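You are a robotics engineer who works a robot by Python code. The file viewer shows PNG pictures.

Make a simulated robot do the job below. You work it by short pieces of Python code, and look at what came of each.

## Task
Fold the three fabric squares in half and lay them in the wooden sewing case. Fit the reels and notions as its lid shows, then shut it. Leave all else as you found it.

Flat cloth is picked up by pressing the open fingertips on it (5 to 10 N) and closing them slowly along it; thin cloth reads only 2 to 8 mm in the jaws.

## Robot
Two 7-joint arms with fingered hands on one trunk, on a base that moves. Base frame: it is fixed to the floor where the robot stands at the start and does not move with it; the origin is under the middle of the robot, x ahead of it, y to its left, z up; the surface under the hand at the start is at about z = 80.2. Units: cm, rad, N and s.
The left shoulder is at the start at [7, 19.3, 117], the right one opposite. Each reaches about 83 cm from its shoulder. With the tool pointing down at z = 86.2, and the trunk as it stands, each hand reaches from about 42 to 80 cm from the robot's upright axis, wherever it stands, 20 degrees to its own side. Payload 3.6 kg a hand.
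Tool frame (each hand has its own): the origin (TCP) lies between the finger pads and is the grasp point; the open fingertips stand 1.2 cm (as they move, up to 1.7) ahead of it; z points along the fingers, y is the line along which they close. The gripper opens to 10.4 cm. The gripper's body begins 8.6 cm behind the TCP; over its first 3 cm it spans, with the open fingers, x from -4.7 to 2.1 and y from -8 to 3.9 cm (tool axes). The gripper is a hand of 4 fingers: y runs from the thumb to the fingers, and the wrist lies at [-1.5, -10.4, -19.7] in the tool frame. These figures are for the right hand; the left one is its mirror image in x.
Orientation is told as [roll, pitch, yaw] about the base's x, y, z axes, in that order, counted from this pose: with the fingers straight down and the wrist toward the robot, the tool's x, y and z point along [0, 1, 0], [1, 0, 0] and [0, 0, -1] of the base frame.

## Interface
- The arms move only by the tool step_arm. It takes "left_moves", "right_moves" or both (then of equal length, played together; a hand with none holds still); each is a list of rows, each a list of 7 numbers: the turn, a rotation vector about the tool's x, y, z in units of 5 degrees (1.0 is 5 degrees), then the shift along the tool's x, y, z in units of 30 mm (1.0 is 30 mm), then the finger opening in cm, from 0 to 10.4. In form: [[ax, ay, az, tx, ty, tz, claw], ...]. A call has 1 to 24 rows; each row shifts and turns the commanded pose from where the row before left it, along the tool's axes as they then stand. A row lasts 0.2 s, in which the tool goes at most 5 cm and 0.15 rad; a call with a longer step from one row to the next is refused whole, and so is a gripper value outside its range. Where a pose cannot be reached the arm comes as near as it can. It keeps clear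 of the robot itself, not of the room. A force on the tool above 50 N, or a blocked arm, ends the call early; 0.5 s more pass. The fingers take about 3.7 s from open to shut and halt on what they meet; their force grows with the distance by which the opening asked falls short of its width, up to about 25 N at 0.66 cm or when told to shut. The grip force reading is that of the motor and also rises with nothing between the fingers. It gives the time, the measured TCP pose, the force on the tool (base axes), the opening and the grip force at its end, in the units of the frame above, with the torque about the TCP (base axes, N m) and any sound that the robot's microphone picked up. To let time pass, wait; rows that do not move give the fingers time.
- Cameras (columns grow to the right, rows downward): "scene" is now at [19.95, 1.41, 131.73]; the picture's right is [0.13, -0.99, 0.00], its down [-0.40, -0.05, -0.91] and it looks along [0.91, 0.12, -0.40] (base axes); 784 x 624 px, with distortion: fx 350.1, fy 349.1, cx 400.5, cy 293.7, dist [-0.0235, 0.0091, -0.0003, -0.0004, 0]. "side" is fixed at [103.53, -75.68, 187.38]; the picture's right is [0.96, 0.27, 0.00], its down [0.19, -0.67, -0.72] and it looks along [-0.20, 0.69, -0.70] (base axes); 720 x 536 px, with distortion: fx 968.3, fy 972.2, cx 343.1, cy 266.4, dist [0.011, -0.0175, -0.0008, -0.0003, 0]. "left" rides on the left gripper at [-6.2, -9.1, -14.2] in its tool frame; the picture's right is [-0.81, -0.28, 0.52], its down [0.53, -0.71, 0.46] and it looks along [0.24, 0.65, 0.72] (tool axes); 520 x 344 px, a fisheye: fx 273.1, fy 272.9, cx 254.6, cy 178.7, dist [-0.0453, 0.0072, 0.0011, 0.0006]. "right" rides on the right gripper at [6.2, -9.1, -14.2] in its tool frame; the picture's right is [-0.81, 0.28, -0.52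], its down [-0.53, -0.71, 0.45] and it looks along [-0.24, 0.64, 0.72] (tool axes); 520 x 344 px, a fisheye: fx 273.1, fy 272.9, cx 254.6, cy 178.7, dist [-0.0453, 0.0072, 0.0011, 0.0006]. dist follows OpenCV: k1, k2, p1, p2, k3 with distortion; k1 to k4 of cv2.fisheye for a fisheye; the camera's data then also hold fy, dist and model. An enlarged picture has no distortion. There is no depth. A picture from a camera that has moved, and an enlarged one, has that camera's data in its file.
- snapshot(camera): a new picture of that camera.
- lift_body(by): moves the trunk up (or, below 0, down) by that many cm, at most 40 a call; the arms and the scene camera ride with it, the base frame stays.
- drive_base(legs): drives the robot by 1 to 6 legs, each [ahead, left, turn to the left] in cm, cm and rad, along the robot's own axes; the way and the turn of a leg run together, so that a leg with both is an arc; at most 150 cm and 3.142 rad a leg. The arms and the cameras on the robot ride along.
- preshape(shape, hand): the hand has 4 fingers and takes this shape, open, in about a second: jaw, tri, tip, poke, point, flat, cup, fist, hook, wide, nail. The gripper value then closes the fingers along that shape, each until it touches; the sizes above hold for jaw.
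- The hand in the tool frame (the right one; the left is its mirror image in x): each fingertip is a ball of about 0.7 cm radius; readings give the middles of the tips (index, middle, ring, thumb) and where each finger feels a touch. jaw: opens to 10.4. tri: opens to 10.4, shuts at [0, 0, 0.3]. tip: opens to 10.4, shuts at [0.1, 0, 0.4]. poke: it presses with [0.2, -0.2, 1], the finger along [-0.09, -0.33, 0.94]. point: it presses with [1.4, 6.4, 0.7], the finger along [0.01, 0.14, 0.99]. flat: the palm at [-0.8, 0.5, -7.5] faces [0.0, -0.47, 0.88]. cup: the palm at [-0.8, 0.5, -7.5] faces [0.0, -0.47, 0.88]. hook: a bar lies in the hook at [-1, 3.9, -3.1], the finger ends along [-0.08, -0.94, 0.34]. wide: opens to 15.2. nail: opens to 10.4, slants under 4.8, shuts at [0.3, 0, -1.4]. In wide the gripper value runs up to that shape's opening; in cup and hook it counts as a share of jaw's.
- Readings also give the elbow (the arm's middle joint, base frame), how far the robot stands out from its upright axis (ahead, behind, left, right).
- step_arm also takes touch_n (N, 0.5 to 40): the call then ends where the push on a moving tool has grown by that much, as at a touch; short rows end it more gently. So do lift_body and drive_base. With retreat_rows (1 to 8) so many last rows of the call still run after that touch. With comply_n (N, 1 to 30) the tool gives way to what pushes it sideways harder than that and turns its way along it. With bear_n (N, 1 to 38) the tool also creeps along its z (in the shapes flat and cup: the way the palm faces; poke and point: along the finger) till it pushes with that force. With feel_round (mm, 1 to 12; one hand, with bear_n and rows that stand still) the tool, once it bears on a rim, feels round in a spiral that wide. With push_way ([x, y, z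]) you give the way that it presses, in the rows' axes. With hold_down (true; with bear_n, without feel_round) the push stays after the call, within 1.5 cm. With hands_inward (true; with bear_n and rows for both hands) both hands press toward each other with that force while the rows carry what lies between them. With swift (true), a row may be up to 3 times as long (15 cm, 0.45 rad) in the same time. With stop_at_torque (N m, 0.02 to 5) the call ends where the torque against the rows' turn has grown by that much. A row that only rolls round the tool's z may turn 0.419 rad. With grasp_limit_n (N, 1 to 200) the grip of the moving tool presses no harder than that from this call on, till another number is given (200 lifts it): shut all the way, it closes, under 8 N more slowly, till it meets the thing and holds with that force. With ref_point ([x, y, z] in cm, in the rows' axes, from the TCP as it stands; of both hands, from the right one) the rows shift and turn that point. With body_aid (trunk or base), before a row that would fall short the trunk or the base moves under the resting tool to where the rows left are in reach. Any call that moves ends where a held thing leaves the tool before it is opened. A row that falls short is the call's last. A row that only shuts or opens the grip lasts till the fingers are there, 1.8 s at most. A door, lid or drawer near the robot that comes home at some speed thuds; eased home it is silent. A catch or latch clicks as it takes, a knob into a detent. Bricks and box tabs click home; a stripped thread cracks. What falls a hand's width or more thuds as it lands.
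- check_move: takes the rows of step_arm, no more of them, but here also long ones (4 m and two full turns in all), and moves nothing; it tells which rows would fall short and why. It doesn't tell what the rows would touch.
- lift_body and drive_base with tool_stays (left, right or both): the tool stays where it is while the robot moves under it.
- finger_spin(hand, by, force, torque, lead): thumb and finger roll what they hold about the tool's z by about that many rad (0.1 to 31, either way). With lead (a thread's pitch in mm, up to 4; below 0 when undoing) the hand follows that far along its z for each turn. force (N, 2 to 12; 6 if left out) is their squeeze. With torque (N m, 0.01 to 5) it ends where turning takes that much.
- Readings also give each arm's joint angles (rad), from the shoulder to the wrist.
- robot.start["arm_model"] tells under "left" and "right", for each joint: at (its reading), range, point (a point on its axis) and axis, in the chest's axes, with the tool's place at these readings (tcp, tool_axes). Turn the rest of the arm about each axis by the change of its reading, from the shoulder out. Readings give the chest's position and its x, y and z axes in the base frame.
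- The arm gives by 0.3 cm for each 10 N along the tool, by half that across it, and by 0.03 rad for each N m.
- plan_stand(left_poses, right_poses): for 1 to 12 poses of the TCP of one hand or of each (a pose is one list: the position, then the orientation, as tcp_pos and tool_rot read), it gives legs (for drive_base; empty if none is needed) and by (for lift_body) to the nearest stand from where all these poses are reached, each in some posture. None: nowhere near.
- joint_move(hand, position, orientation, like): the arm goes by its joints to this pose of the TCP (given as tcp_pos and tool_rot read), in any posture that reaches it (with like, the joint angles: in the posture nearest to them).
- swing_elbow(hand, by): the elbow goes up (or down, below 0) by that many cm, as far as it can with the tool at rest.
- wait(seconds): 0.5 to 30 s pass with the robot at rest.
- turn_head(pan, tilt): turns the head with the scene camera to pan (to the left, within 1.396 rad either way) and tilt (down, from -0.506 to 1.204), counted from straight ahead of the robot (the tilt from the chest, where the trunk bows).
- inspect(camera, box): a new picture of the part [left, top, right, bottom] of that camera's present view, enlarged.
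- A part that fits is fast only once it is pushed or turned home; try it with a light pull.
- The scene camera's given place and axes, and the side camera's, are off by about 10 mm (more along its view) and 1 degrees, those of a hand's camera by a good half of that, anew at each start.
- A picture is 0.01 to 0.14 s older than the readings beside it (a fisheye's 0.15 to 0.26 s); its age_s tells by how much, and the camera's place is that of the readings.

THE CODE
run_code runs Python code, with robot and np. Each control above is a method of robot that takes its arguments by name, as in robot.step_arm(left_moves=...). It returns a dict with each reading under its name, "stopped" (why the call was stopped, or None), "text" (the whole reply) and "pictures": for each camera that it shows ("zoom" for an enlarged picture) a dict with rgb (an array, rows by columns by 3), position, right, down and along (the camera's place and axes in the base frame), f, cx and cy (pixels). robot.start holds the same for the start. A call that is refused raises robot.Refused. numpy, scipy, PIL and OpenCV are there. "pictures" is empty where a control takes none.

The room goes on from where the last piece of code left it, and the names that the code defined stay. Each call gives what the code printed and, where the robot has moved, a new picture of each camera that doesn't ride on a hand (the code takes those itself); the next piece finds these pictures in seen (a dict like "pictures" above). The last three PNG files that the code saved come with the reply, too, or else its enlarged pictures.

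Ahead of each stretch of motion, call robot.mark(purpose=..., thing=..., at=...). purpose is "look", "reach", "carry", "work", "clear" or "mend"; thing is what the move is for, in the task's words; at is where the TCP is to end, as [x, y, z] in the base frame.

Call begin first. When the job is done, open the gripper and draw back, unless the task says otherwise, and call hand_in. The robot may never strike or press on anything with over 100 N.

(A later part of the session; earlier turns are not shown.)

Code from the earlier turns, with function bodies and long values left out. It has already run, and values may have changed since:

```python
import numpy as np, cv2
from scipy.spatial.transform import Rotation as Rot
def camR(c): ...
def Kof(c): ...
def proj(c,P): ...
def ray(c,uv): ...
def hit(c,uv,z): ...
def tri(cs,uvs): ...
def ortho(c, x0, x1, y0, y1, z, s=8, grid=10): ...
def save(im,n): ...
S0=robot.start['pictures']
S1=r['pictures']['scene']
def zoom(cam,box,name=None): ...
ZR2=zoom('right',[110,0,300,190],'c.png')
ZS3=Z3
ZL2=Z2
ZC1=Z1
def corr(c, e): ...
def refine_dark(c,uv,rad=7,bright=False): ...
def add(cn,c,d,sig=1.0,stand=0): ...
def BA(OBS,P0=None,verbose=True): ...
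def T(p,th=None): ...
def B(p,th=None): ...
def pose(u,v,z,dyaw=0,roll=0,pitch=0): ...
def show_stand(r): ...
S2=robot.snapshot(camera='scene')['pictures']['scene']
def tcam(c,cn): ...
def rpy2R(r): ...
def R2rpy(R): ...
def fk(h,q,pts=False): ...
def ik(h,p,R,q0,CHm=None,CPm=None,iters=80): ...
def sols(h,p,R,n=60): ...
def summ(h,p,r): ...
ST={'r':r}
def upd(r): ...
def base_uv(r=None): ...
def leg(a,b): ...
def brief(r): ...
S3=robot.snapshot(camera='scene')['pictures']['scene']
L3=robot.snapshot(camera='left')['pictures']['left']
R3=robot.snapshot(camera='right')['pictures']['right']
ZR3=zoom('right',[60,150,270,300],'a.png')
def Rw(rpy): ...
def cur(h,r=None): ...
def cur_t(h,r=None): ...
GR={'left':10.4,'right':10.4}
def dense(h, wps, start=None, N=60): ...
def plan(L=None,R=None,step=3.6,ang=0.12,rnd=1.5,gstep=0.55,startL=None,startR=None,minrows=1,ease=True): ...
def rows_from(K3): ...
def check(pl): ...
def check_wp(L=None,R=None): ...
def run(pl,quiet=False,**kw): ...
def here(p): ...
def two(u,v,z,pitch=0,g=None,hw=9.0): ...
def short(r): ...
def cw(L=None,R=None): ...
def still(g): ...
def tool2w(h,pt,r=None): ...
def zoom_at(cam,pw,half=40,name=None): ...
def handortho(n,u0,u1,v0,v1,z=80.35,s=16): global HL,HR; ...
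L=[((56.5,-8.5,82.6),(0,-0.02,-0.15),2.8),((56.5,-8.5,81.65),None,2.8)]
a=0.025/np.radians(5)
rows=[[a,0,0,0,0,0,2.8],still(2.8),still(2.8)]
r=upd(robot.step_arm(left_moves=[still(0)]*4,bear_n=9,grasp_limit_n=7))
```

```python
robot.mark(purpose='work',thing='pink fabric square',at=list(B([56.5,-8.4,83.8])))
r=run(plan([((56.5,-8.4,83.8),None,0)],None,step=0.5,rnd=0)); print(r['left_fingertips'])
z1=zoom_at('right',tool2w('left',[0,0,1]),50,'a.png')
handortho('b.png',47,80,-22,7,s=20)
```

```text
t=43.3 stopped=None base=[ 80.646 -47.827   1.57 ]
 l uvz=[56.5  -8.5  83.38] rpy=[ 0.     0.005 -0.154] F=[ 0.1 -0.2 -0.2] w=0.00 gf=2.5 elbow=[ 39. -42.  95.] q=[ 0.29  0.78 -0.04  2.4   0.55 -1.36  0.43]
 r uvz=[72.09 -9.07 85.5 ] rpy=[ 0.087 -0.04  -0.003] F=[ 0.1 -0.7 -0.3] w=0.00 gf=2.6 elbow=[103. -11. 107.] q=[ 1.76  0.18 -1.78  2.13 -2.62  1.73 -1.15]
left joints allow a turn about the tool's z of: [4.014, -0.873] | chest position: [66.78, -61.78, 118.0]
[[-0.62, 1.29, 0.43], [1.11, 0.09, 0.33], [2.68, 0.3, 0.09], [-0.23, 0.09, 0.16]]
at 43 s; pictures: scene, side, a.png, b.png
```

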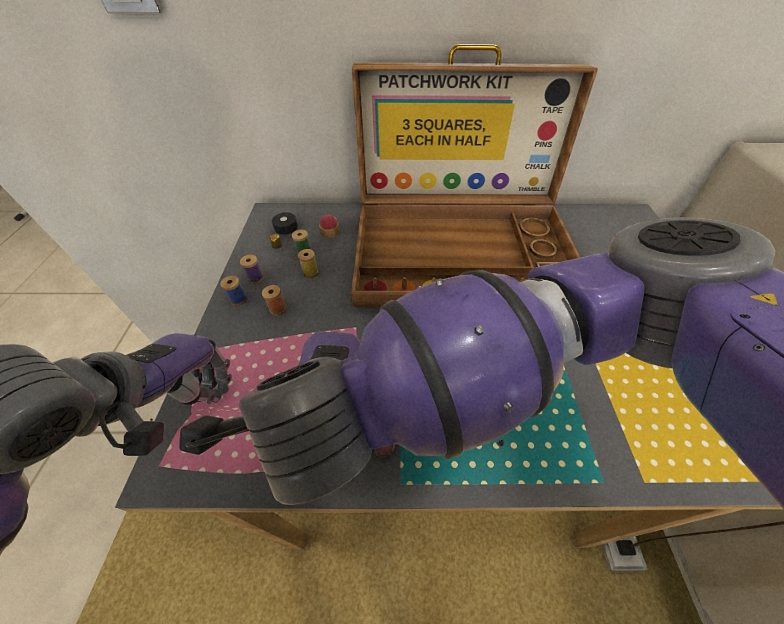

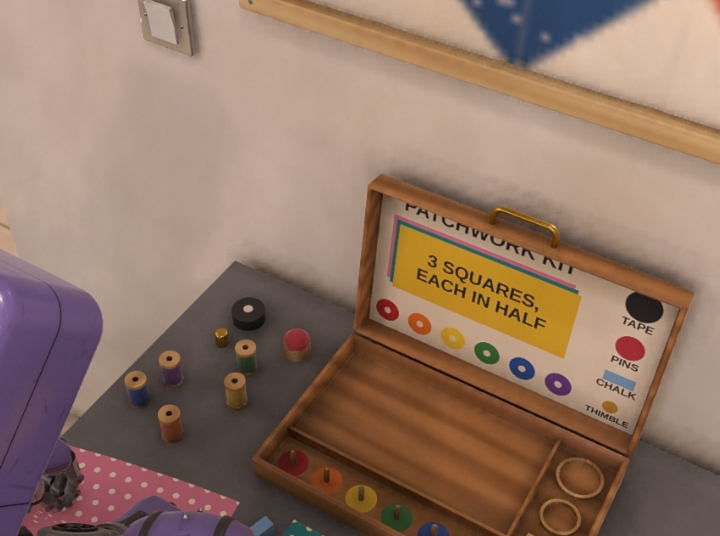

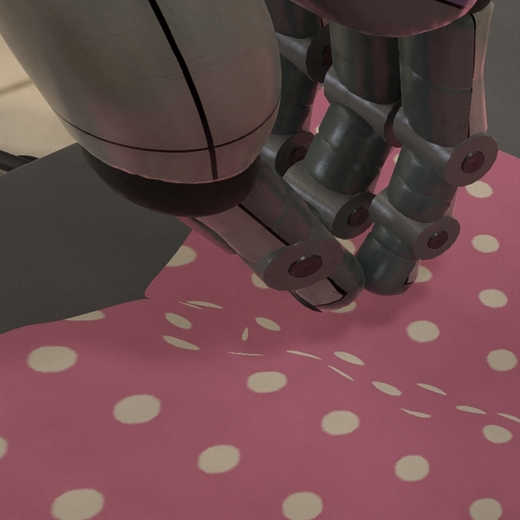

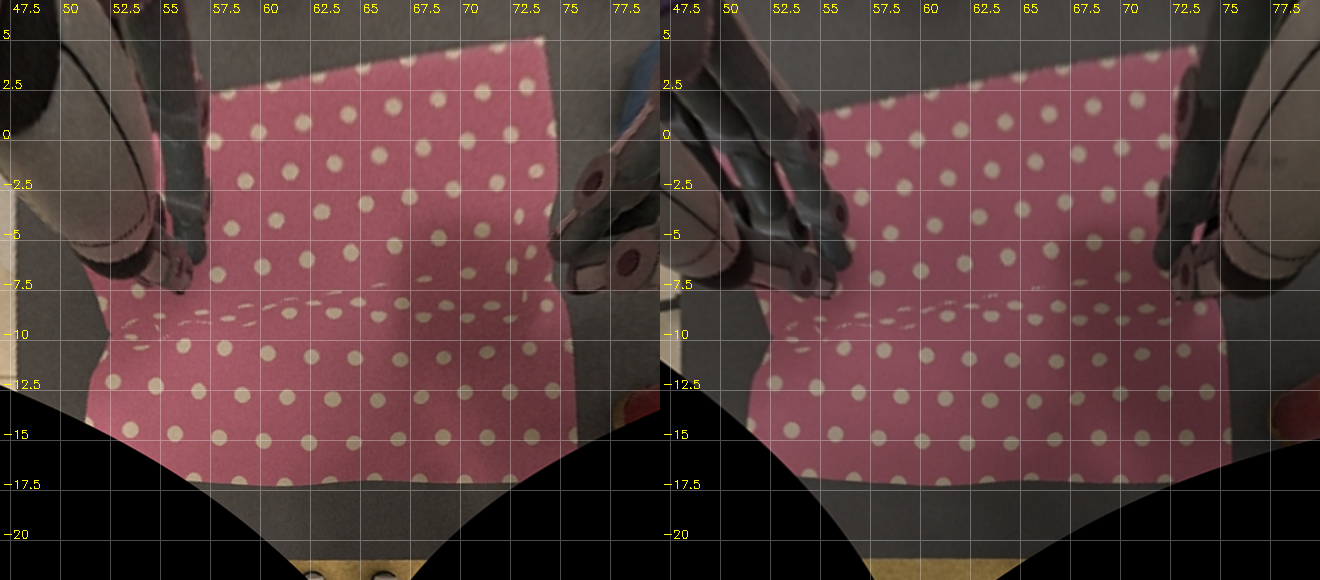

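```python
robot.mark(purpose='mend',thing='pink fabric square',at=list(B([56.5,-8.9,81.45])))
L=[((56.5,-8.9,82.6),(0,0,-0.1),2.4),((56.5,-8.9,81.65),None,2.6)]
r=run(plan(L,None,step=0.8,rnd=0.2,gstep=0.55),quiet=True)
r=upd(robot.step_arm(left_moves=[still(2.6)]*4,bear_n=9)); brief(r); print(r['left_fingertips'],np.round(T(r['left_ft_torque']),3))
r=upd(robot.step_arm(left_moves=[still(g) for g in np.arange(3.1,8.2,0.5)]+[still(8.1)]*2,bear_n=9)); GR['left']=8.1; brief(r); print(r['left_fingertips'],np.round(T(r['left_ft_torque']),3))
z1=zoom_at('right',tool2w('left',[0,0,1]),70,'a.png')
handortho('b.png',47,80,-22,7,s=20)
```

```text
t=46.5 stopped=None base=[ 80.646 -47.827   1.57 ]
 l uvz=[56.54 -8.89 81.51] rpy=[ 0.     0.    -0.098] F=[-0.2 -0.5  9.9] w=2.38 gf=0.1 elbow=[ 40. -44.  94.] q=[ 0.24  0.74 -0.06  2.38  0.45 -1.32  0.46]
 r uvz=[72.11 -9.12 85.5 ] rpy=[ 0.087 -0.04  -0.003] F=[-0.1 -0.3 -0.1] w=0.00 gf=2.7 elbow=[103. -11. 107.] q=[ 1.76  0.18 -1.78  2.13 -2.62  1.73 -1.15]
left_mean force: [-0.24, -0.47, 8.32] | left_touch: [-, -, -, [-0.29, -2.5, 1.2]] | right_mean force: [0.06, -0.24, -0.28] | left joints allow a turn about the tool's z of: [4.189, -0.698] | chest position: [66.79, -61.85, 118.01]
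[[-0.61, 1.82, 0.38], [1.19, 1.98, 0.36], [2.71, 1.97, 0.14], [-0.11, -2.0, 0.3]] [-0.068  0.023 -0.02 ]
t=50.6 stopped=None base=[ 80.646 -47.827   1.57 ]
 l uvz=[56.54 -8.85 81.39] rpy=[ 0.005 -0.011 -0.098] F=[ 0.1 -0.7  6. ] w=8.00 gf=0.1 elbow=[ 41. -44.  94.] q=[ 0.23  0.73 -0.06  2.38  0.43 -1.31  0.46]
 r uvz=[72.11 -9.1  85.52] rpy=[ 0.087 -0.04  -0.003] F=[ 0.1 -0.2 -0.3] w=0.00 gf=3.1 elbow=[103. -11. 107.] q=[ 1.76  0.18 -1.78  2.13 -2.62  1.73 -1.15]
left_mean force: [-0.17, -1.41, 8.62] | right_mean force: [0.04, -0.25, -0.24] | left joints allow a turn about the tool's z of: [4.189, -0.698] | chest position: [66.79, -61.83, 118.0]
[[-0.61, 4.72, 0.42], [1.09, 4.85, 0.33], [2.82, 4.64, 0.05], [0.01, -5.02, 0.34]] [0.237 0.043 0.   ]
at 51 s; pictures: scene, side, a.png, b.png
```

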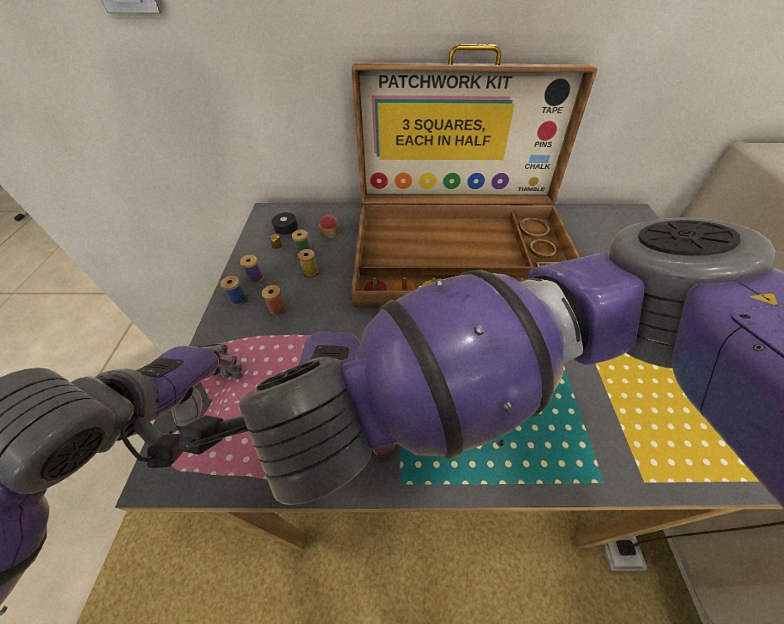

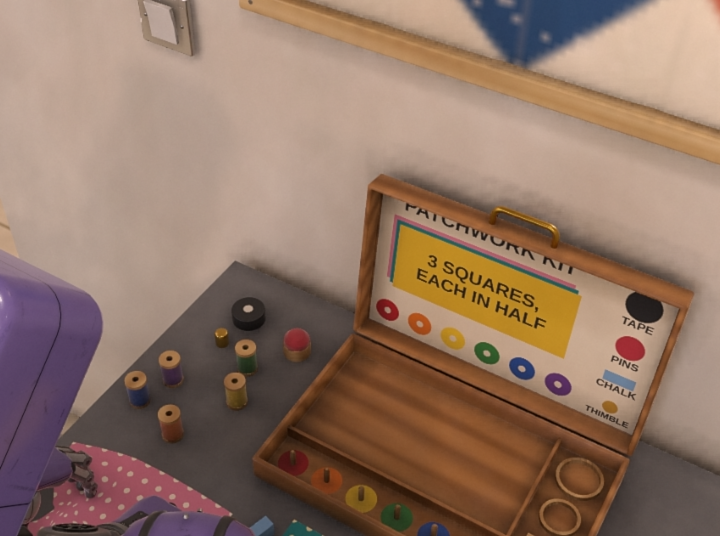

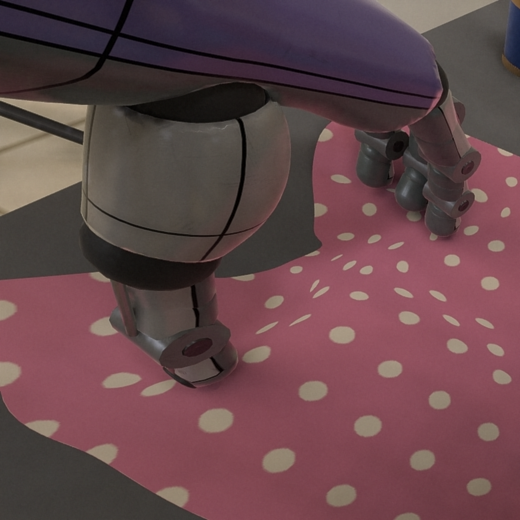

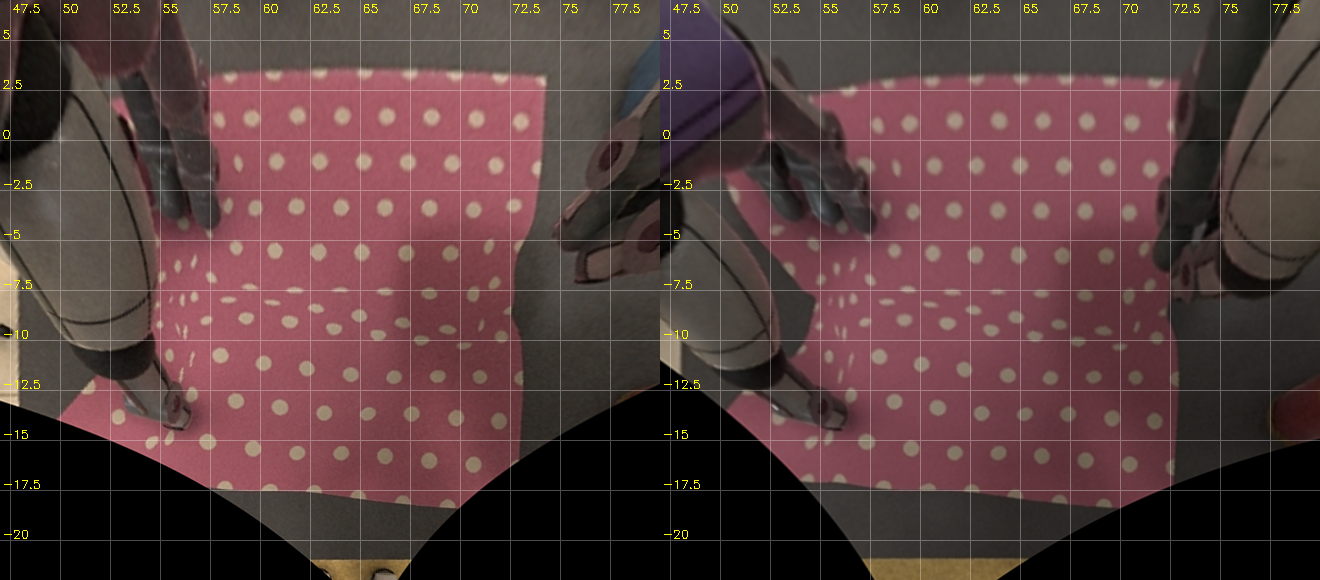

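```python
za=zoom('scene',[165,335,275,465]); zb=zoom_at('left',B([57,-8,80.3]),70); zc=zoom_at('right',B([57,-8,80.3]),70)
zs=zoom('side',[20,430,200,536])
save(np.hstack([ortho(tcam(z,n),50,64,-16,0,80.3,34,grid=2) for z,n in((za,'scene'),(zb,'left'),(zc,'right'))]),'a.png')
save(za['rgb'],'b.png'); save(zs['rgb'],'c.png')
```

```text
at 51 s; pictures: a.png, b.png, c.png
```

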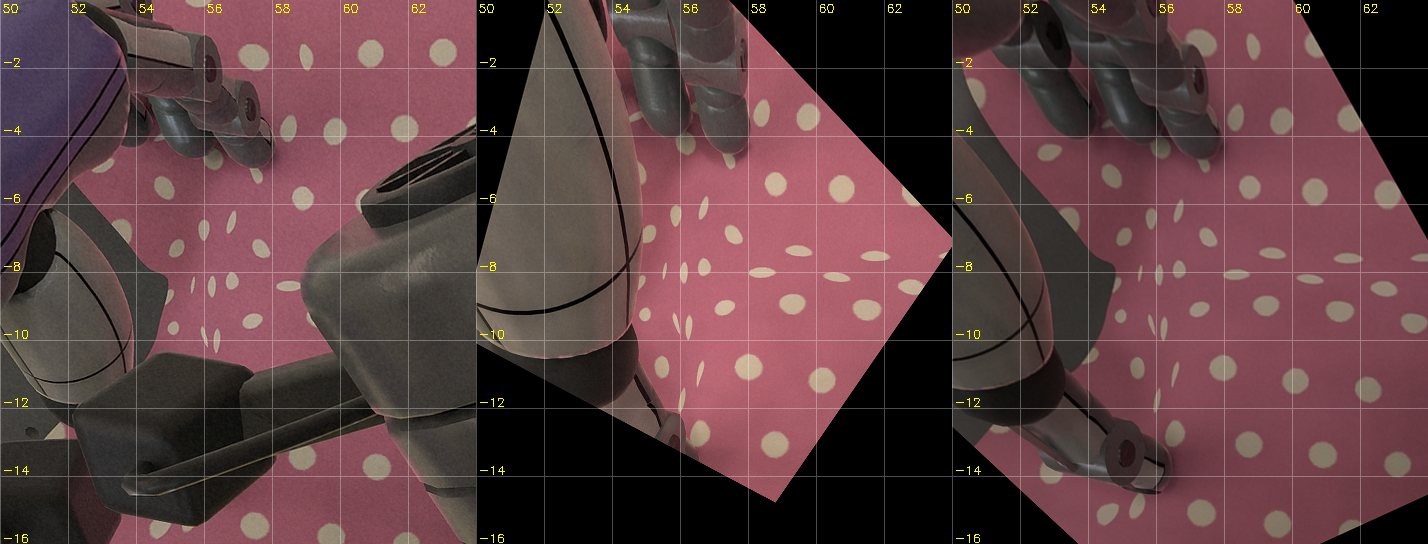

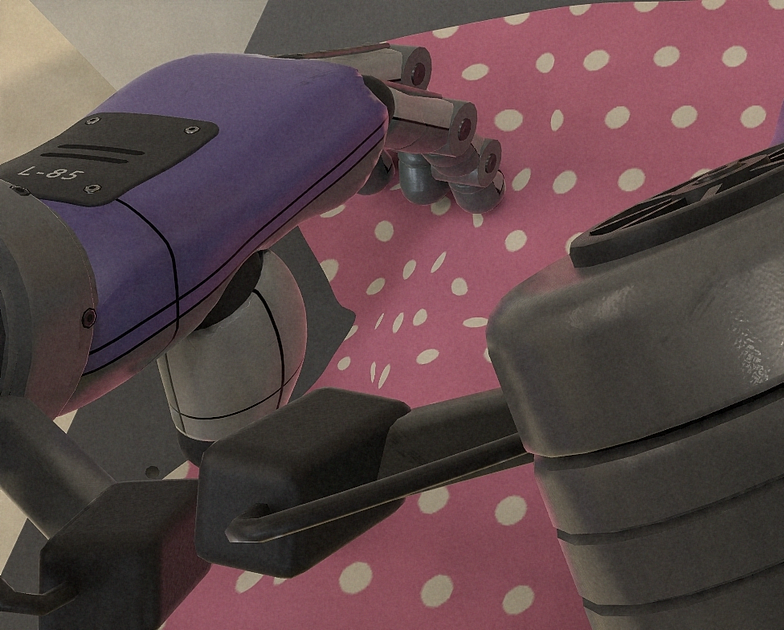

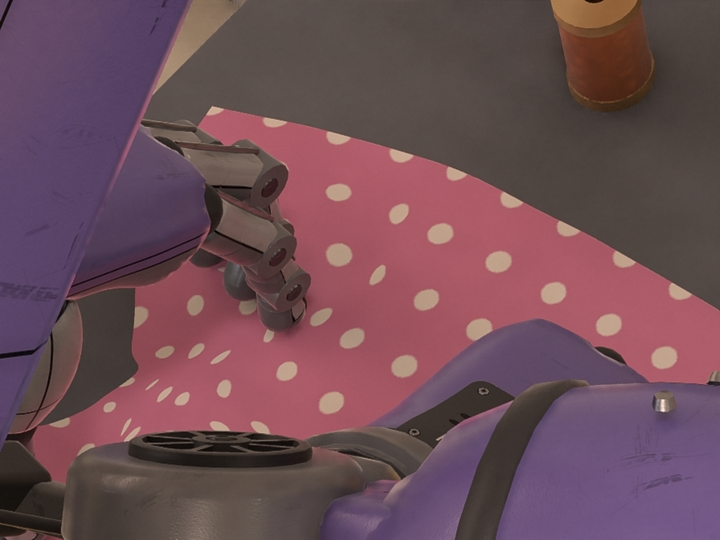

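```python
b=base_uv(); print(b)
def summ_t(h,uvz,rpy,stand,n=50):
    p=[uvz[1]-stand[1],-(uvz[0]-stand[0]),uvz[2]]
    summ(h,np.round(p,1).tolist(),list(rpy))
for st in ((63,-70),(78,-72)):
    summ_t('left',(54,-21.4,80),(0,-0.75,-0.15),st)
    summ_t('right',(71,-21.4,80),(0,-0.75,0.15),st)
summ_t('right',(98,19,108),(0,-0.5,0.15),(89,-48))
summ_t('right',(98,19,83),(0,-0.1,0.15),(89,-48))
# table edge, from the earlier low view
z=S2; c=tcam(z,'scene')
save(cv2.resize(S2['rgb'][140:260,370:470],None,fx=7,fy=7,interpolation=cv2.INTER_CUBIC),'a.png')
ze=zoom('scene',[100,470,300,570],'b.png')
```

```text
[ 80.64645349 -47.82682133   1.56979939]
left [48.6, 9.0, 80.0] [0, -0.75, -0.15] 31
    [ 0.18  0.1  -0.26  2.02 -0.4  -0.33  0.42] [ 0. 22. 87.]
    [ 0.13 -0.37  0.07  2.03  0.7  -0.43 -1.04] [-0.  8. 89.]
    [ 1.66  0.65 -2.26  2.02 -0.67 -1.51  2.15] [ 30.  36. 105.]
    [ 0.19  0.13 -0.28  2.02  2.68  0.34 -2.64] [ 0. 23. 87.]
    [ 0.77  0.76 -1.17  2.02  2.24  0.98 -1.52] [15. 39. 94.]
    [ 1.61  0.68 -2.19  2.02  2.45  1.47 -1.03] [ 29.  37. 104.]
right [48.6, -8.0, 80.0] [0, -0.75, 0.15] 26
    [ 0.16 -0.01 -0.21  2.02 -0.21 -0.3   0.13] [ -0. -18.  87.]
    [ 0.13 -0.37  0.04  2.02  0.66 -0.41 -1.01] [-1. -8. 89.]
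    [ 1.84  0.45 -2.52  2.02 -0.5  -1.66  2.36] [ 35. -31. 108.]
    [ 0.25  0.27 -0.44  2.02  2.39  0.46 -2.24] [  2. -26.  87.]
    [ 0.13 -0.37  0.04  2.02 -2.48  0.41  2.13] [-1. -8. 89.]
    [ 1.63  0.64 -2.22  2.02  2.48  1.51 -1.02] [ 30. -36. 104.]
left [50.6, 24.0, 80.0] [0, -0.75, -0.15] 27
    [ 0.22  0.1   0.23  1.94  0.98 -0.45 -0.83] [ 2. 23. 86.]
    [ 0.27  0.8  -0.36  1.94 -0.9  -0.36  1.6 ] [ 5. 41. 95.]
    [-1.06  2.49  0.2   1.94 -0.71 -1.51  2.74] [ 32.  38. 115.]
    [ 0.2   0.58 -0.13  1.94  2.82  0.21 -2.3 ] [ 2. 36. 91.]
    [ 1.26  1.16 -1.71  1.94  2.14  0.94 -0.91] [ 17.  47. 106.]
    [-1.11  2.35  0.35  1.94  2.35  1.4  -0.51] [ 29.  41. 114.]
right [50.6, 7.0, 80.0] [0, -0.75, 0.15] 19
    [ 0.36 -0.15 -0.58  1.73 -1.1  -0.49  0.91] [  5. -13.  86.]
    [ 0.24 -0.37 -0.38  1.73 -0.97 -0.26  0.54] [ 3. -7. 89.]
    [ 1.89 -0.09 -2.5   1.73 -0.05 -1.69  2.46] [ 37. -15. 109.]
    [ 0.29 -0.26 -0.47  1.73  2.07  0.37 -2.38] [  4. -10.  87.]
    [ 1.5   0.23 -1.99  1.73  2.64  1.54 -1.19] [ 33. -24. 100.]
    [ 1.6   0.18 -2.12  1.73  2.73  1.6  -1.09] [ 34. -22. 102.]
right [67, -9, 108] [0, -0.5, 0.15] 25
    [ 1.31  0.02 -0.21  1.78  0.09 -1.43  0.13] [ 32. -19.  98.]
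    [ 1.83  0.65 -1.16  1.78  0.53 -1.15  0.98] [ 33. -36. 112.]
    [ 2.78  0.43 -2.48  1.78  0.58 -0.63  1.97] [ 30. -31. 134.]
    [ 1.44  0.35 -0.56  1.78 -2.83  1.35 -2.63] [ 33. -29. 102.]
    [ 2.08  0.7  -1.5   1.78 -2.55  1.04 -1.95] [ 33. -37. 118.]
    [ 2.58  0.59 -2.17  1.78 -2.5   0.78 -1.5 ] [ 31. -35. 129.]
right [67, -9, 83] [0, -0.1, 0.15] 20
    [ 1.11 -0.26  0.13  1.33 -0.16 -1.19 -0.21] [ 27. -11.  94.]
    [ 1.14 -0.37  0.29  1.33 -0.25 -1.17 -0.34] [27. -9. 95.]
    [ 2.26  0.24 -2.54  1.33  0.87 -0.41  1.7 ] [ 38. -25. 121.]
    [ 1.23  0.24 -0.6   1.33 -2.83  1.15 -2.75] [ 30. -25.  96.]
    [ 1.53  0.46 -1.19  1.33 -2.56  0.98 -2.36] [ 33. -31. 103.]
    [ 2.25  0.25 -2.51  1.33 -2.26  0.42 -1.47] [ 38. -25. 121.]
at 51 s; pictures: a.png, b.png
```

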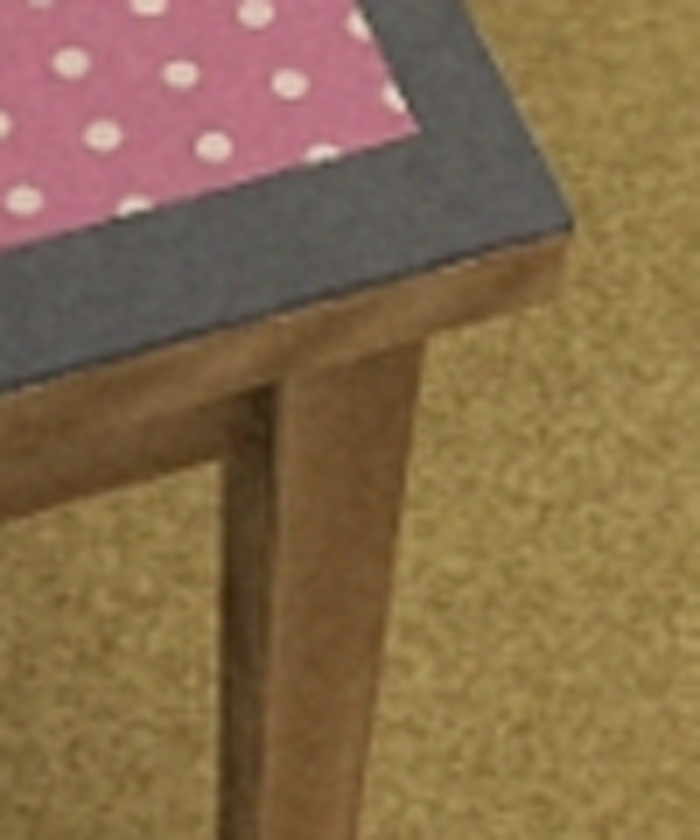

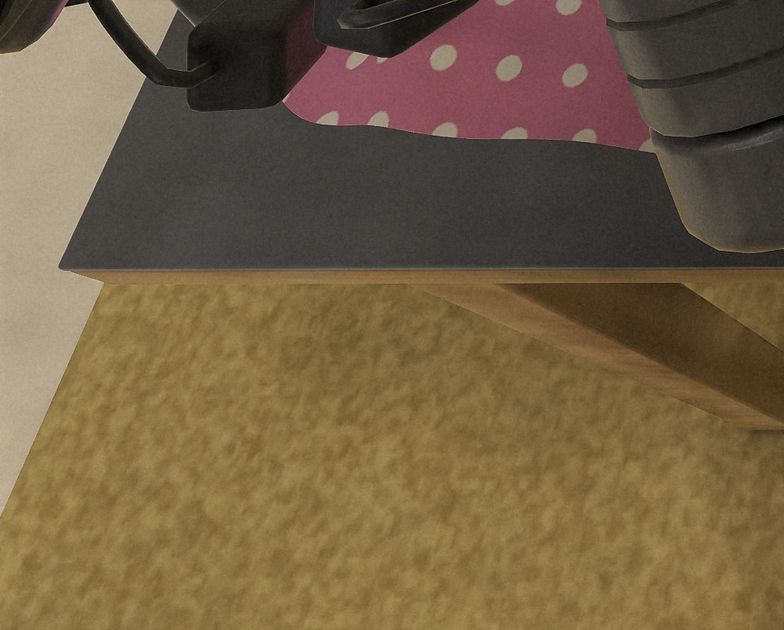

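```python
TE=-21.4; ZT=80.2
def Rt(rpy):  # tool axes in (u,v,z)
    return Rot.from_rotvec([0,0,np.pi/2]).as_matrix()@rpy2R(rpy)
def tcp_for(pt_world,pt_tool,rpy): return np.array(pt_world,float)-Rt(rpy)@np.array(pt_tool,float)
def shifted(wps,du,dv): return [((w[0][0]+du,w[0][1]+dv,w[0][2]),)+tuple(w[1:]) for w in wps]
th=-0.68; hw=9.5
def edge_seq(uc,sgn):
    rp=(0,th,sgn*0.05); u=uc+sgn*hw
    a=tcp_for((u,-14,81.0),(0,5.7,0.4),rp); b_=tcp_for((u,-20,81.0),(0,5.7,0.4),rp); c=np.array([u,TE-0.3,ZT+0.3])
    back=Rt(rp)@[0,0,-1.]
    return [(a+back*9,rp,10),(a,rp,10),(b_,rp,10),(c,rp,0),((u,-14,95),(0,-0.6,sgn*0.05),0),((u,-10,112),(0,-0.5,sgn*0.05),0)]
b=base_uv()
for st in((63,-68),(70,-68),(63,-72),(70,-72),(76,-72)):
    du,dv=b[0]-st[0],b[1]-st[1]
    L=[((56.5,-8.9,92),(0,0,-0.05),9)]+shifted(edge_seq(61.5,-1),du,dv); R_=[((75,-8.9,93),(0,0,0.05),3)]+shifted(edge_seq(61.5,1),du,dv)
    print(st); cw(L,R_)
```

```text
(63, -68)
    left hand would fall short: row 1, 2 (row 1: joint 4 at its end (1 is at the shoulder); short by 2.4 cm and 0.017 rad; another posture of the arm reaches the last pose; with body_aid the robot looks for a place from which the rows are in reach) | right hand would fall short: row 2, 3, 4, 5, 6 (row 2: joint 3, 5 at its end (1 is at the shoulder); short by 5.3 cm and 0.209 rad; another posture of the arm reaches the last pose; with body_aid the robot looks for a place from which the rows are in reach)
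(70, -68)
    left hand would fall short: row 1, 2 (row 1: joint 4 at its end (1 is at the shoulder); short by 2.4 cm and 0.017 rad; another posture of the arm reaches the last pose; with body_aid the robot looks for a place from which the rows are in reach) | right hand would fall short: row 2, 3, 4, 5, 6 (row 2: joint 3, 5 at its end (1 is at the shoulder); short by 1.5 cm and 0.087 rad; another posture of the arm reaches the last pose; with body_aid the robot looks for a place from which the rows are in reach)
(63, -72)
    left hand would fall short: row 1, 2 (row 1: joint 4 at its end (1 is at the shoulder); short by 2.4 cm and 0.017 rad; another posture of the arm reaches the last pose; with body_aid the robot looks for a place from which the rows are in reach) | right hand would fall short: row 2, 3, 4, 5, 6 (row 2: joint 3, 5 at its end (1 is at the shoulder); short by 6.0 cm and 0.227 rad; another posture of the arm reaches the last pose; with body_aid the robot looks for a place from which the rows are in reach)
(70, -72)
    left hand would fall short: row 1, 2 (row 1: joint 4 at its end (1 is at the shoulder); short by 2.4 cm and 0.017 rad; another posture of the arm reaches the last pose; with body_aid the robot looks for a place from which the rows are in reach) | right hand would fall short: row 2, 3, 4, 5, 6 (row 2: joint 3, 5 at its end (1 is at the shoulder); short by 2.0 cm and 0.087 rad; another posture of the arm reaches the last pose; with body_aid the robot looks for a place from which the rows are in reach)
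(76, -72)
    left hand would fall short: row 1, 2 (row 1: joint 4 at its end (1 is at the shoulder); short by 2.4 cm and 0.017 rad; another posture of the arm reaches the last pose; with body_aid the robot looks for a place from which the rows are in reach) | right hand would fall short: row 3, 4, 5 (row 3: joint 3, 5 at its end (1 is at the shoulder); short by 6.8 cm and 0.0 rad; another posture of the arm reaches the last pose; with body_aid the robot looks for a place from which the rows are in reach)
at 51 s; pictures: scene, side
```

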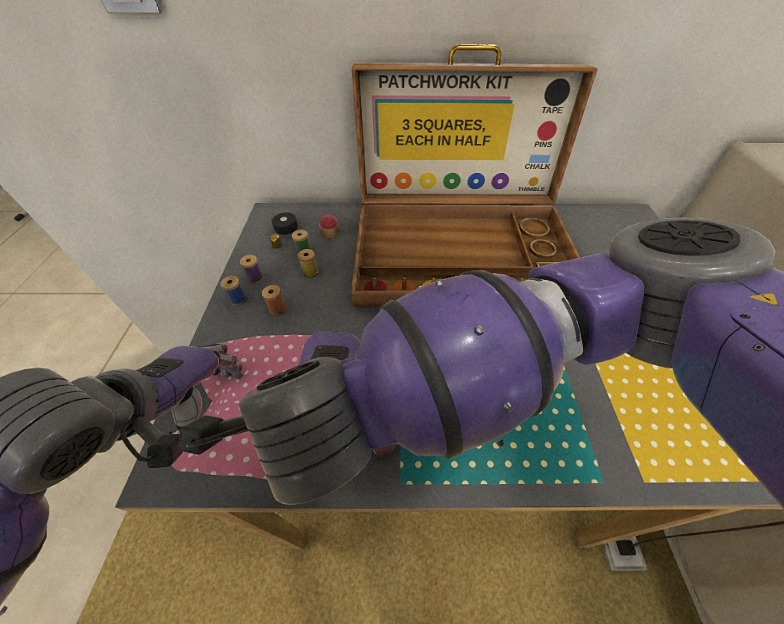

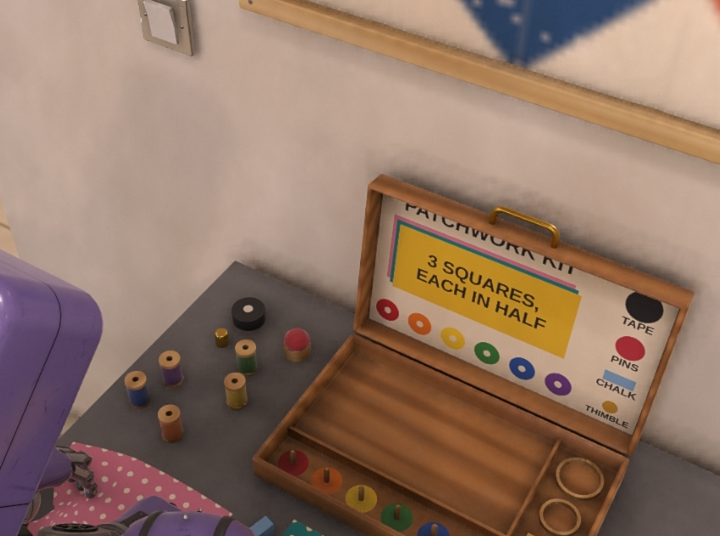

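```python
robot.mark(purpose='clear',thing='pink fabric square',at=list(B([68,4,96])))
GR['right']=0
L=[((56.5,-8.5,85),None,8.1),((62,-2,92),(0,-0.3,-0.05),9.5),((68,4,96),(0,-0.55,-0.05),10)]
R_=[((73,-8.5,89),None,1.5),((83,-2,94),(0.04,-0.2,0.03),4),((95,4,97),(0,-0.35,0.05),6)]
pl=plan(L,R_,rnd=1.0); c=robot.check_move(left_moves=pl[0]['left'],right_moves=pl[0]['right']); short(c)
if 'short' not in c['text']:
    r=run(pl)
    z3=zoom('scene',[140,310,400,520])
    save(ortho(tcam(z3,'scene'),46,82,-23,10,80.25,22,grid=2.5),'c.png')
```

```text
every row is in reach
t=53.9 stopped=None base=[ 80.646 -47.827   1.57 ]
 l uvz=[67.95  4.09 95.51] rpy=[ 0.004 -0.539 -0.049] F=[ 0.7 -1.3 -1.1] w=9.71 gf=0.0 elbow=[ 50. -32.  90.] q=[ 0.72  0.42 -0.43  2.37 -0.09 -1.34  0.57]
 r uvz=[95.02  4.06 96.92] rpy=[-0.004 -0.353  0.054] F=[ 0.3 -0.1 -0.4] w=5.83 gf=0.1 elbow=[124. -21. 117.] q=[ 2.09  1.   -1.82  2.35 -2.74  1.26 -1.57]
left joints allow a turn about the tool's z of: [5.236, -1.571] | right joints allow a turn about the tool's z of: [5.236, -0.873] | chest position: [66.77, -61.79, 118.07]
at 54 s; pictures: scene, side, c.png
```

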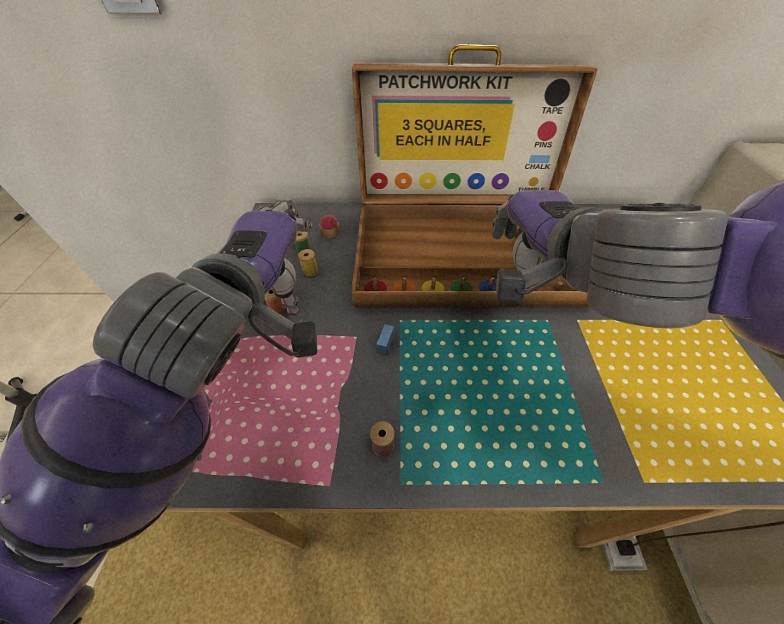

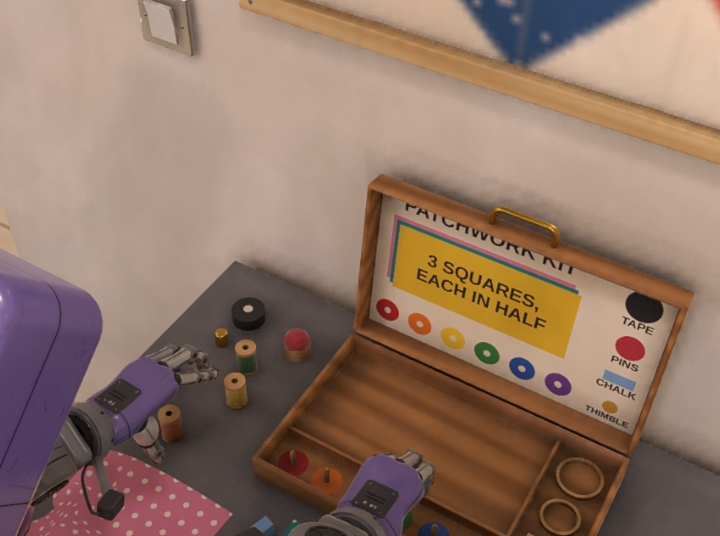

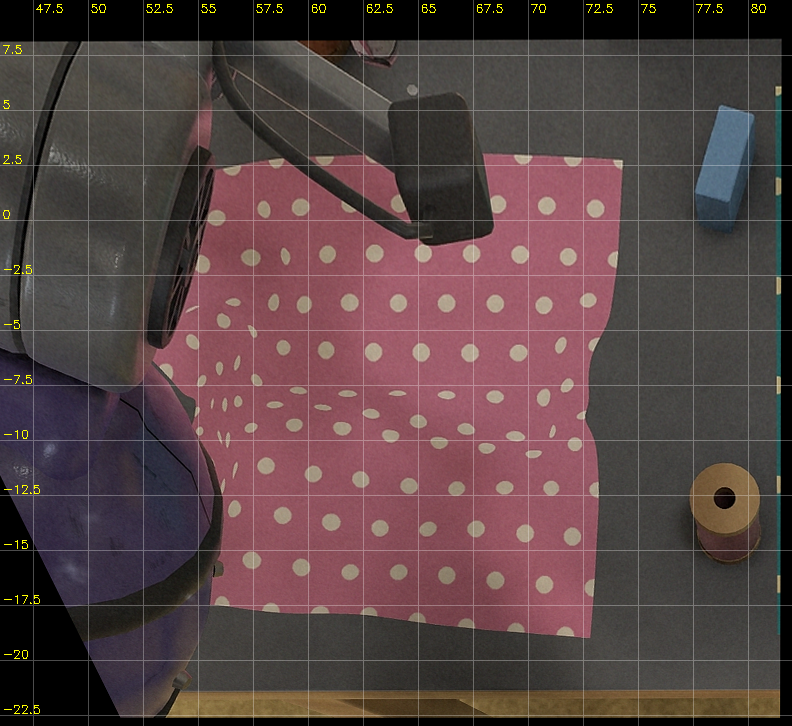

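```python
robot.mark(purpose='reach',thing='pink fabric square',at=list(B([52,-19,95.5])))
r=upd(robot.drive_base(legs=[leg(base_uv(),np.array([64.5,-71,np.pi/2]))])); brief(r)
def chest(r=None):
    r=r or ST['r']; return np.array(r['chest axes']).T,np.array(r['chest position'])
def ikw(h,uvz,rpy,q0):
    C,c=chest(); return ik(h,B(uvz),Rw(rpy),q0,C,c,200)
rp=(0,-0.68,0.05)
q,ep,er,el=ikw('right',(74,-23,91),rp,[0.6,0.35,-0.45,2.2,-0.1,-1.0,0.5]); print(np.round(q,2),ep,er,T(el))
q0=np.array(r['right_joint angles']); C,c=chest()
for s in np.linspace(0,1,9):
    p,R=fk('right',q0+(q-q0)*s); print(np.round(T(C@p+c),1))
z3=zoom('scene',[280,220,520,400])
save(ortho(tcam(z3,'scene'),46,82,-25,10,80.25,22,grid=2.5),'c.png')
```

```text
t=56.1 stopped=None base=[ 64.862 -71.137   1.585]
 l uvz=[ 51.66 -19.61  95.46] rpy=[ 0.003 -0.538 -0.038] F=[ 0.7 -1.2 -1. ] w=9.71 gf=0.1 elbow=[ 34. -55.  90.] q=[ 0.72  0.42 -0.43  2.37 -0.09 -1.34  0.57]
 r uvz=[ 78.72 -19.35  96.87] rpy=[ 0.    -0.349  0.063] F=[-0.1  0.2  0.2] w=5.86 gf=0.0 elbow=[108. -44. 117.] q=[ 2.09  1.   -1.82  2.35 -2.73  1.26 -1.57]
chest position: [45.44, -80.44, 118.06]
[ 0.37  0.27 -0.45  2.38 -0.46 -0.98  0.58] 0.0006131173486165443 3.690890585943488e-05 [ 91.06761936 -64.70801461  86.61065637]
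[ 78.7 -19.4  96.9]
[ 66.  -27.8  93.8]
[ 56.3 -36.3  97.8]
[ 51.6 -40.5 106.7]
[ 52.2 -38.3 115.3]
[ 56.9 -31.5 118.8]
[ 63.5 -24.  114.7]
[ 69.8 -20.3 104.1]
[ 74. -23.  91.]
at 56 s; pictures: scene, side, c.png
```

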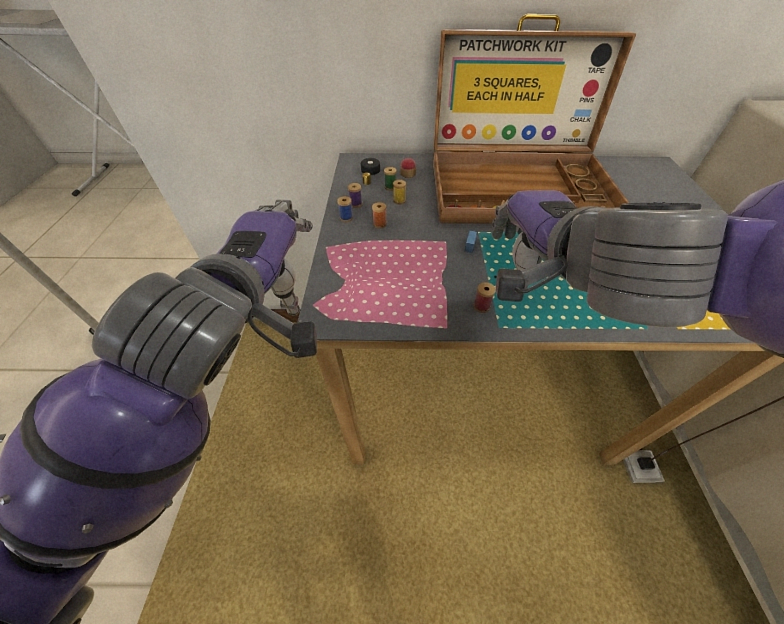

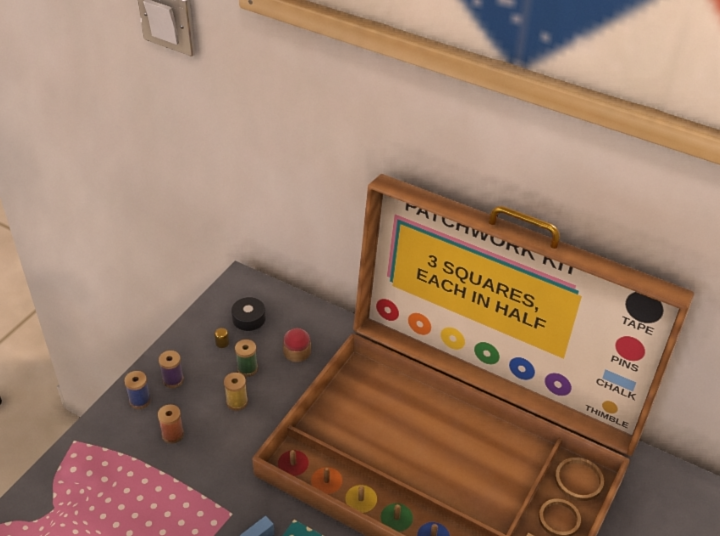

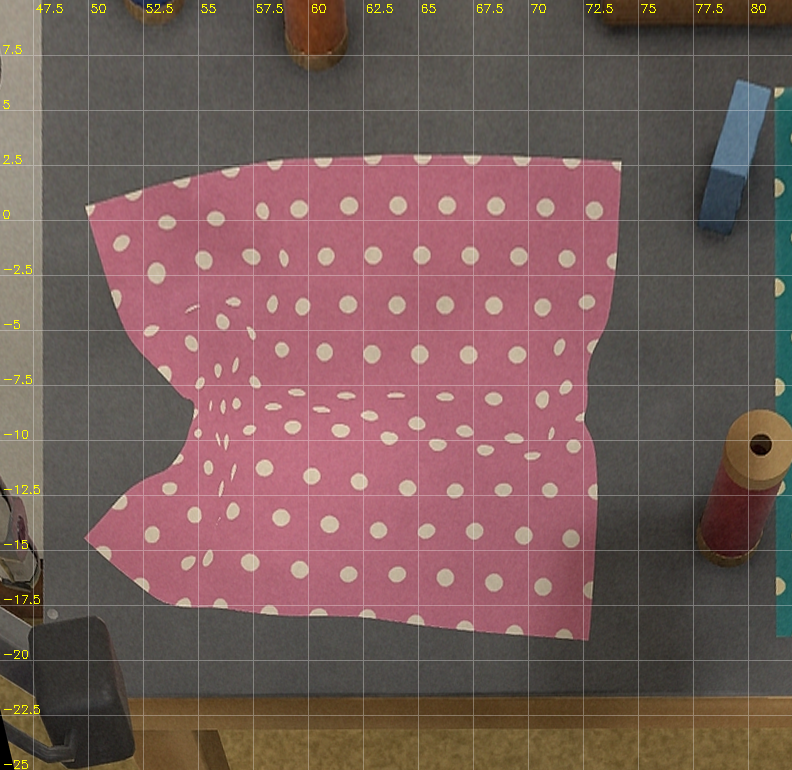

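```python
rp=(0,-0.68,0.05); tgt=(79,-24,94)
best=None
for seed in ([0.6,0.35,-0.45,2.2,-0.1,-1.0,0.5],[0.7,0.9,-0.9,2.3,-0.6,-1.0,1.3],[0.5,0.6,-0.6,2.3,-0.6,-1.0,0.9],[0.5,0.0,-0.2,2.3,-0.2,-1.0,0.0]):
    q,ep,er,el=ikw('right',tgt,rp,seed); print(np.round(q,2),round(ep,2),np.round(T(el)))
    print('   ',[np.round(T(C@fk('right',q0+(q-q0)*s)[0]+c)).tolist() for s in np.linspace(0,1,7)])
q,ep,er,el=ikw('right',tgt,rp,[0.5,0.6,-0.6,2.3,-0.6,-1.0,0.9])
robot.mark(purpose='reach',thing='pink fabric square',at=list(B(tgt)))
try:
    r=upd(robot.joint_move(hand='right',position=[float(x) for x in B(tgt)],orientation=[float(x) for x in R2rpy(Rw(rp))],like=[float(x) for x in q])); brief(r)
except robot.Refused as e: print('refused',e)
```

```text
[ 0.34  0.35 -0.27  2.48 -0.24 -1.    0.49] 0.68 [ 94. -65.  87.]
    [[79.0, -19.0, 97.0], [62.0, -31.0, 95.0], [53.0, -40.0, 106.0], [54.0, -38.0, 118.0], [63.0, -28.0, 121.0], [73.0, -21.0, 110.0], [79.0, -23.0, 94.0]]
[ 0.66  0.86 -0.73  2.48 -0.4  -1.2   1.14] 0.68 [106. -58.  96.]
    [[79.0, -19.0, 97.0], [65.0, -30.0, 95.0], [58.0, -36.0, 103.0], [58.0, -34.0, 112.0], [64.0, -27.0, 113.0], [72.0, -22.0, 106.0], [79.0, -23.0, 94.0]]
[ 0.44  0.6  -0.44  2.48 -0.33 -1.08  0.81] 0.68 [101. -62.  91.]
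    [[79.0, -19.0, 97.0], [64.0, -30.0, 95.0], [55.0, -38.0, 104.0], [56.0, -36.0, 115.0], [63.0, -28.0, 117.0], [72.0, -21.0, 108.0], [79.0, -23.0, 94.0]]
[ 0.27 -0.05 -0.07  2.48 -0.05 -0.94 -0.03] 0.68 [ 82. -68.  86.]
    [[79.0, -19.0, 97.0], [60.0, -33.0, 96.0], [50.0, -44.0, 109.0], [54.0, -42.0, 125.0], [65.0, -29.0, 127.0], [75.0, -20.0, 113.0], [79.0, -23.0, 94.0]]
t=60.3 stopped=None base=[ 64.826 -71.198   1.585]
 l uvz=[ 51.58 -19.73  95.48] rpy=[ 0.002 -0.539 -0.038] F=[ 0.6 -1.3 -0.9] w=9.71 gf=0.0 elbow=[ 34. -56.  90.] q=[ 0.71  0.42 -0.43  2.37 -0.09 -1.34  0.57]
 r uvz=[ 78.93 -24.07  94.01] rpy=[-0.    -0.683  0.049] F=[ 0.1  0.1 -0.1] w=5.86 gf=0.0 elbow=[106. -58.  96.] q=[ 0.62  0.84 -0.68  2.51 -0.39 -1.2   1.1 ]
chest position: [45.33, -80.55, 118.11]
at 60 s; pictures: scene, side
```

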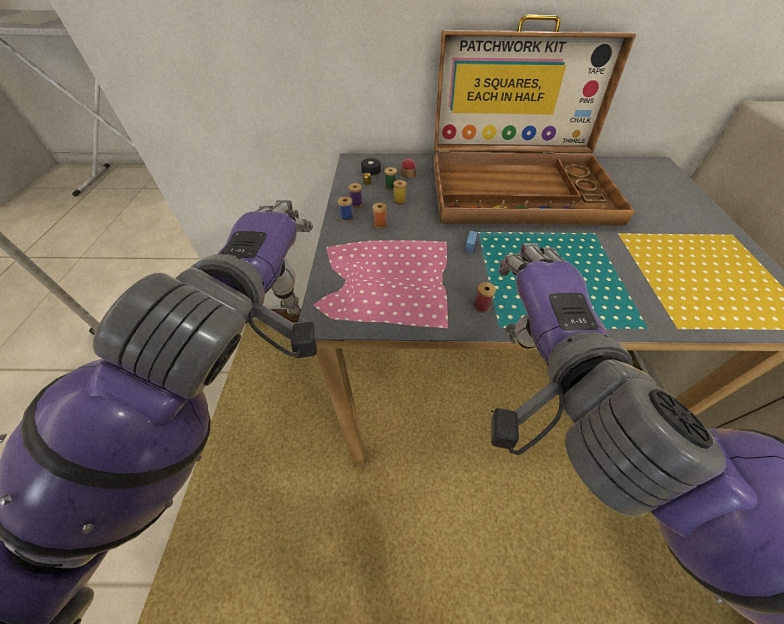

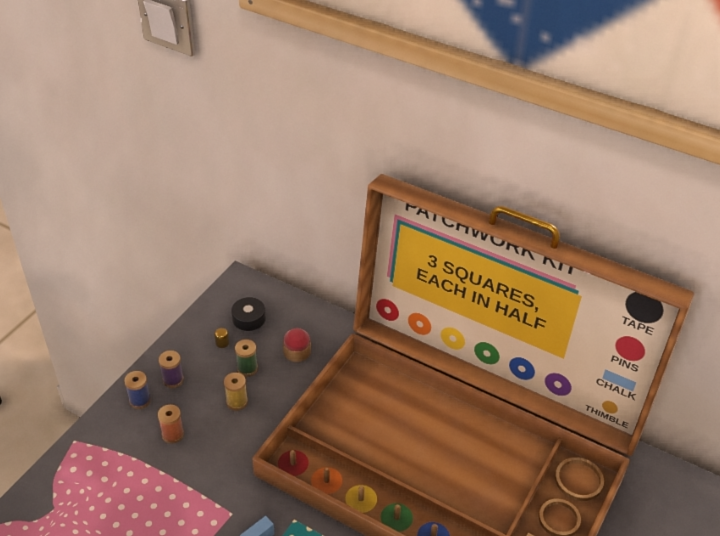

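```python
PICS=[]  # (camname, pic, stand)
for cn in('scene','left','right'): PICS.append((cn,S0[cn],0))
PICS+=[('scene',S1,0),('scene',S2,0),('scene',ZC1,0),('left',ZL2,0),('right',ZR2,0),('side',ZS3,0)]
PICS+=[('scene',S3,1),('left',L3,1),('right',R3,1),('right',ZR3,1),('left',HL,1),('right',HR,1)]
S4=robot.snapshot(camera='scene')['pictures']['scene']; L4=robot.snapshot(camera='left')['pictures']['left']; R4=robot.snapshot(camera='right')['pictures']['right']
ZT4=zoom('scene',[470,220,660,340]); ZY4=zoom('scene',[610,220,784,340])
PICS+=[('scene',S4,2),('left',L4,2),('right',R4,2),('scene',ZT4,2),('scene',ZY4,2)]
save(np.vstack([cv2.resize(x['rgb'],None,fx=1.5,fy=1.5,interpolation=cv2.INTER_CUBIC) for x in(L4,R4)]),'a.png')
PT=25/11
def lattice(u0,v0):
    return {(k,j):np.array([u0+PT*(j+0.5+0.5*(k%2)),v0-PT*k,80.2]) for k in range(1,11) for j in range(0,11 if k%2==0 else 10)}
im=ortho(tcam(S3,'scene'),79,109,-21,9,80.2,25,grid=0).copy()
for p in lattice(81.3,6.25).values(): cv2.drawMarker(im,(int((p[0]-79)*25),int((9-p[1])*25)),(255,0,0),0,8)
save(im,'b.png')
```

```text
at 60 s; pictures: a.png, b.png
```

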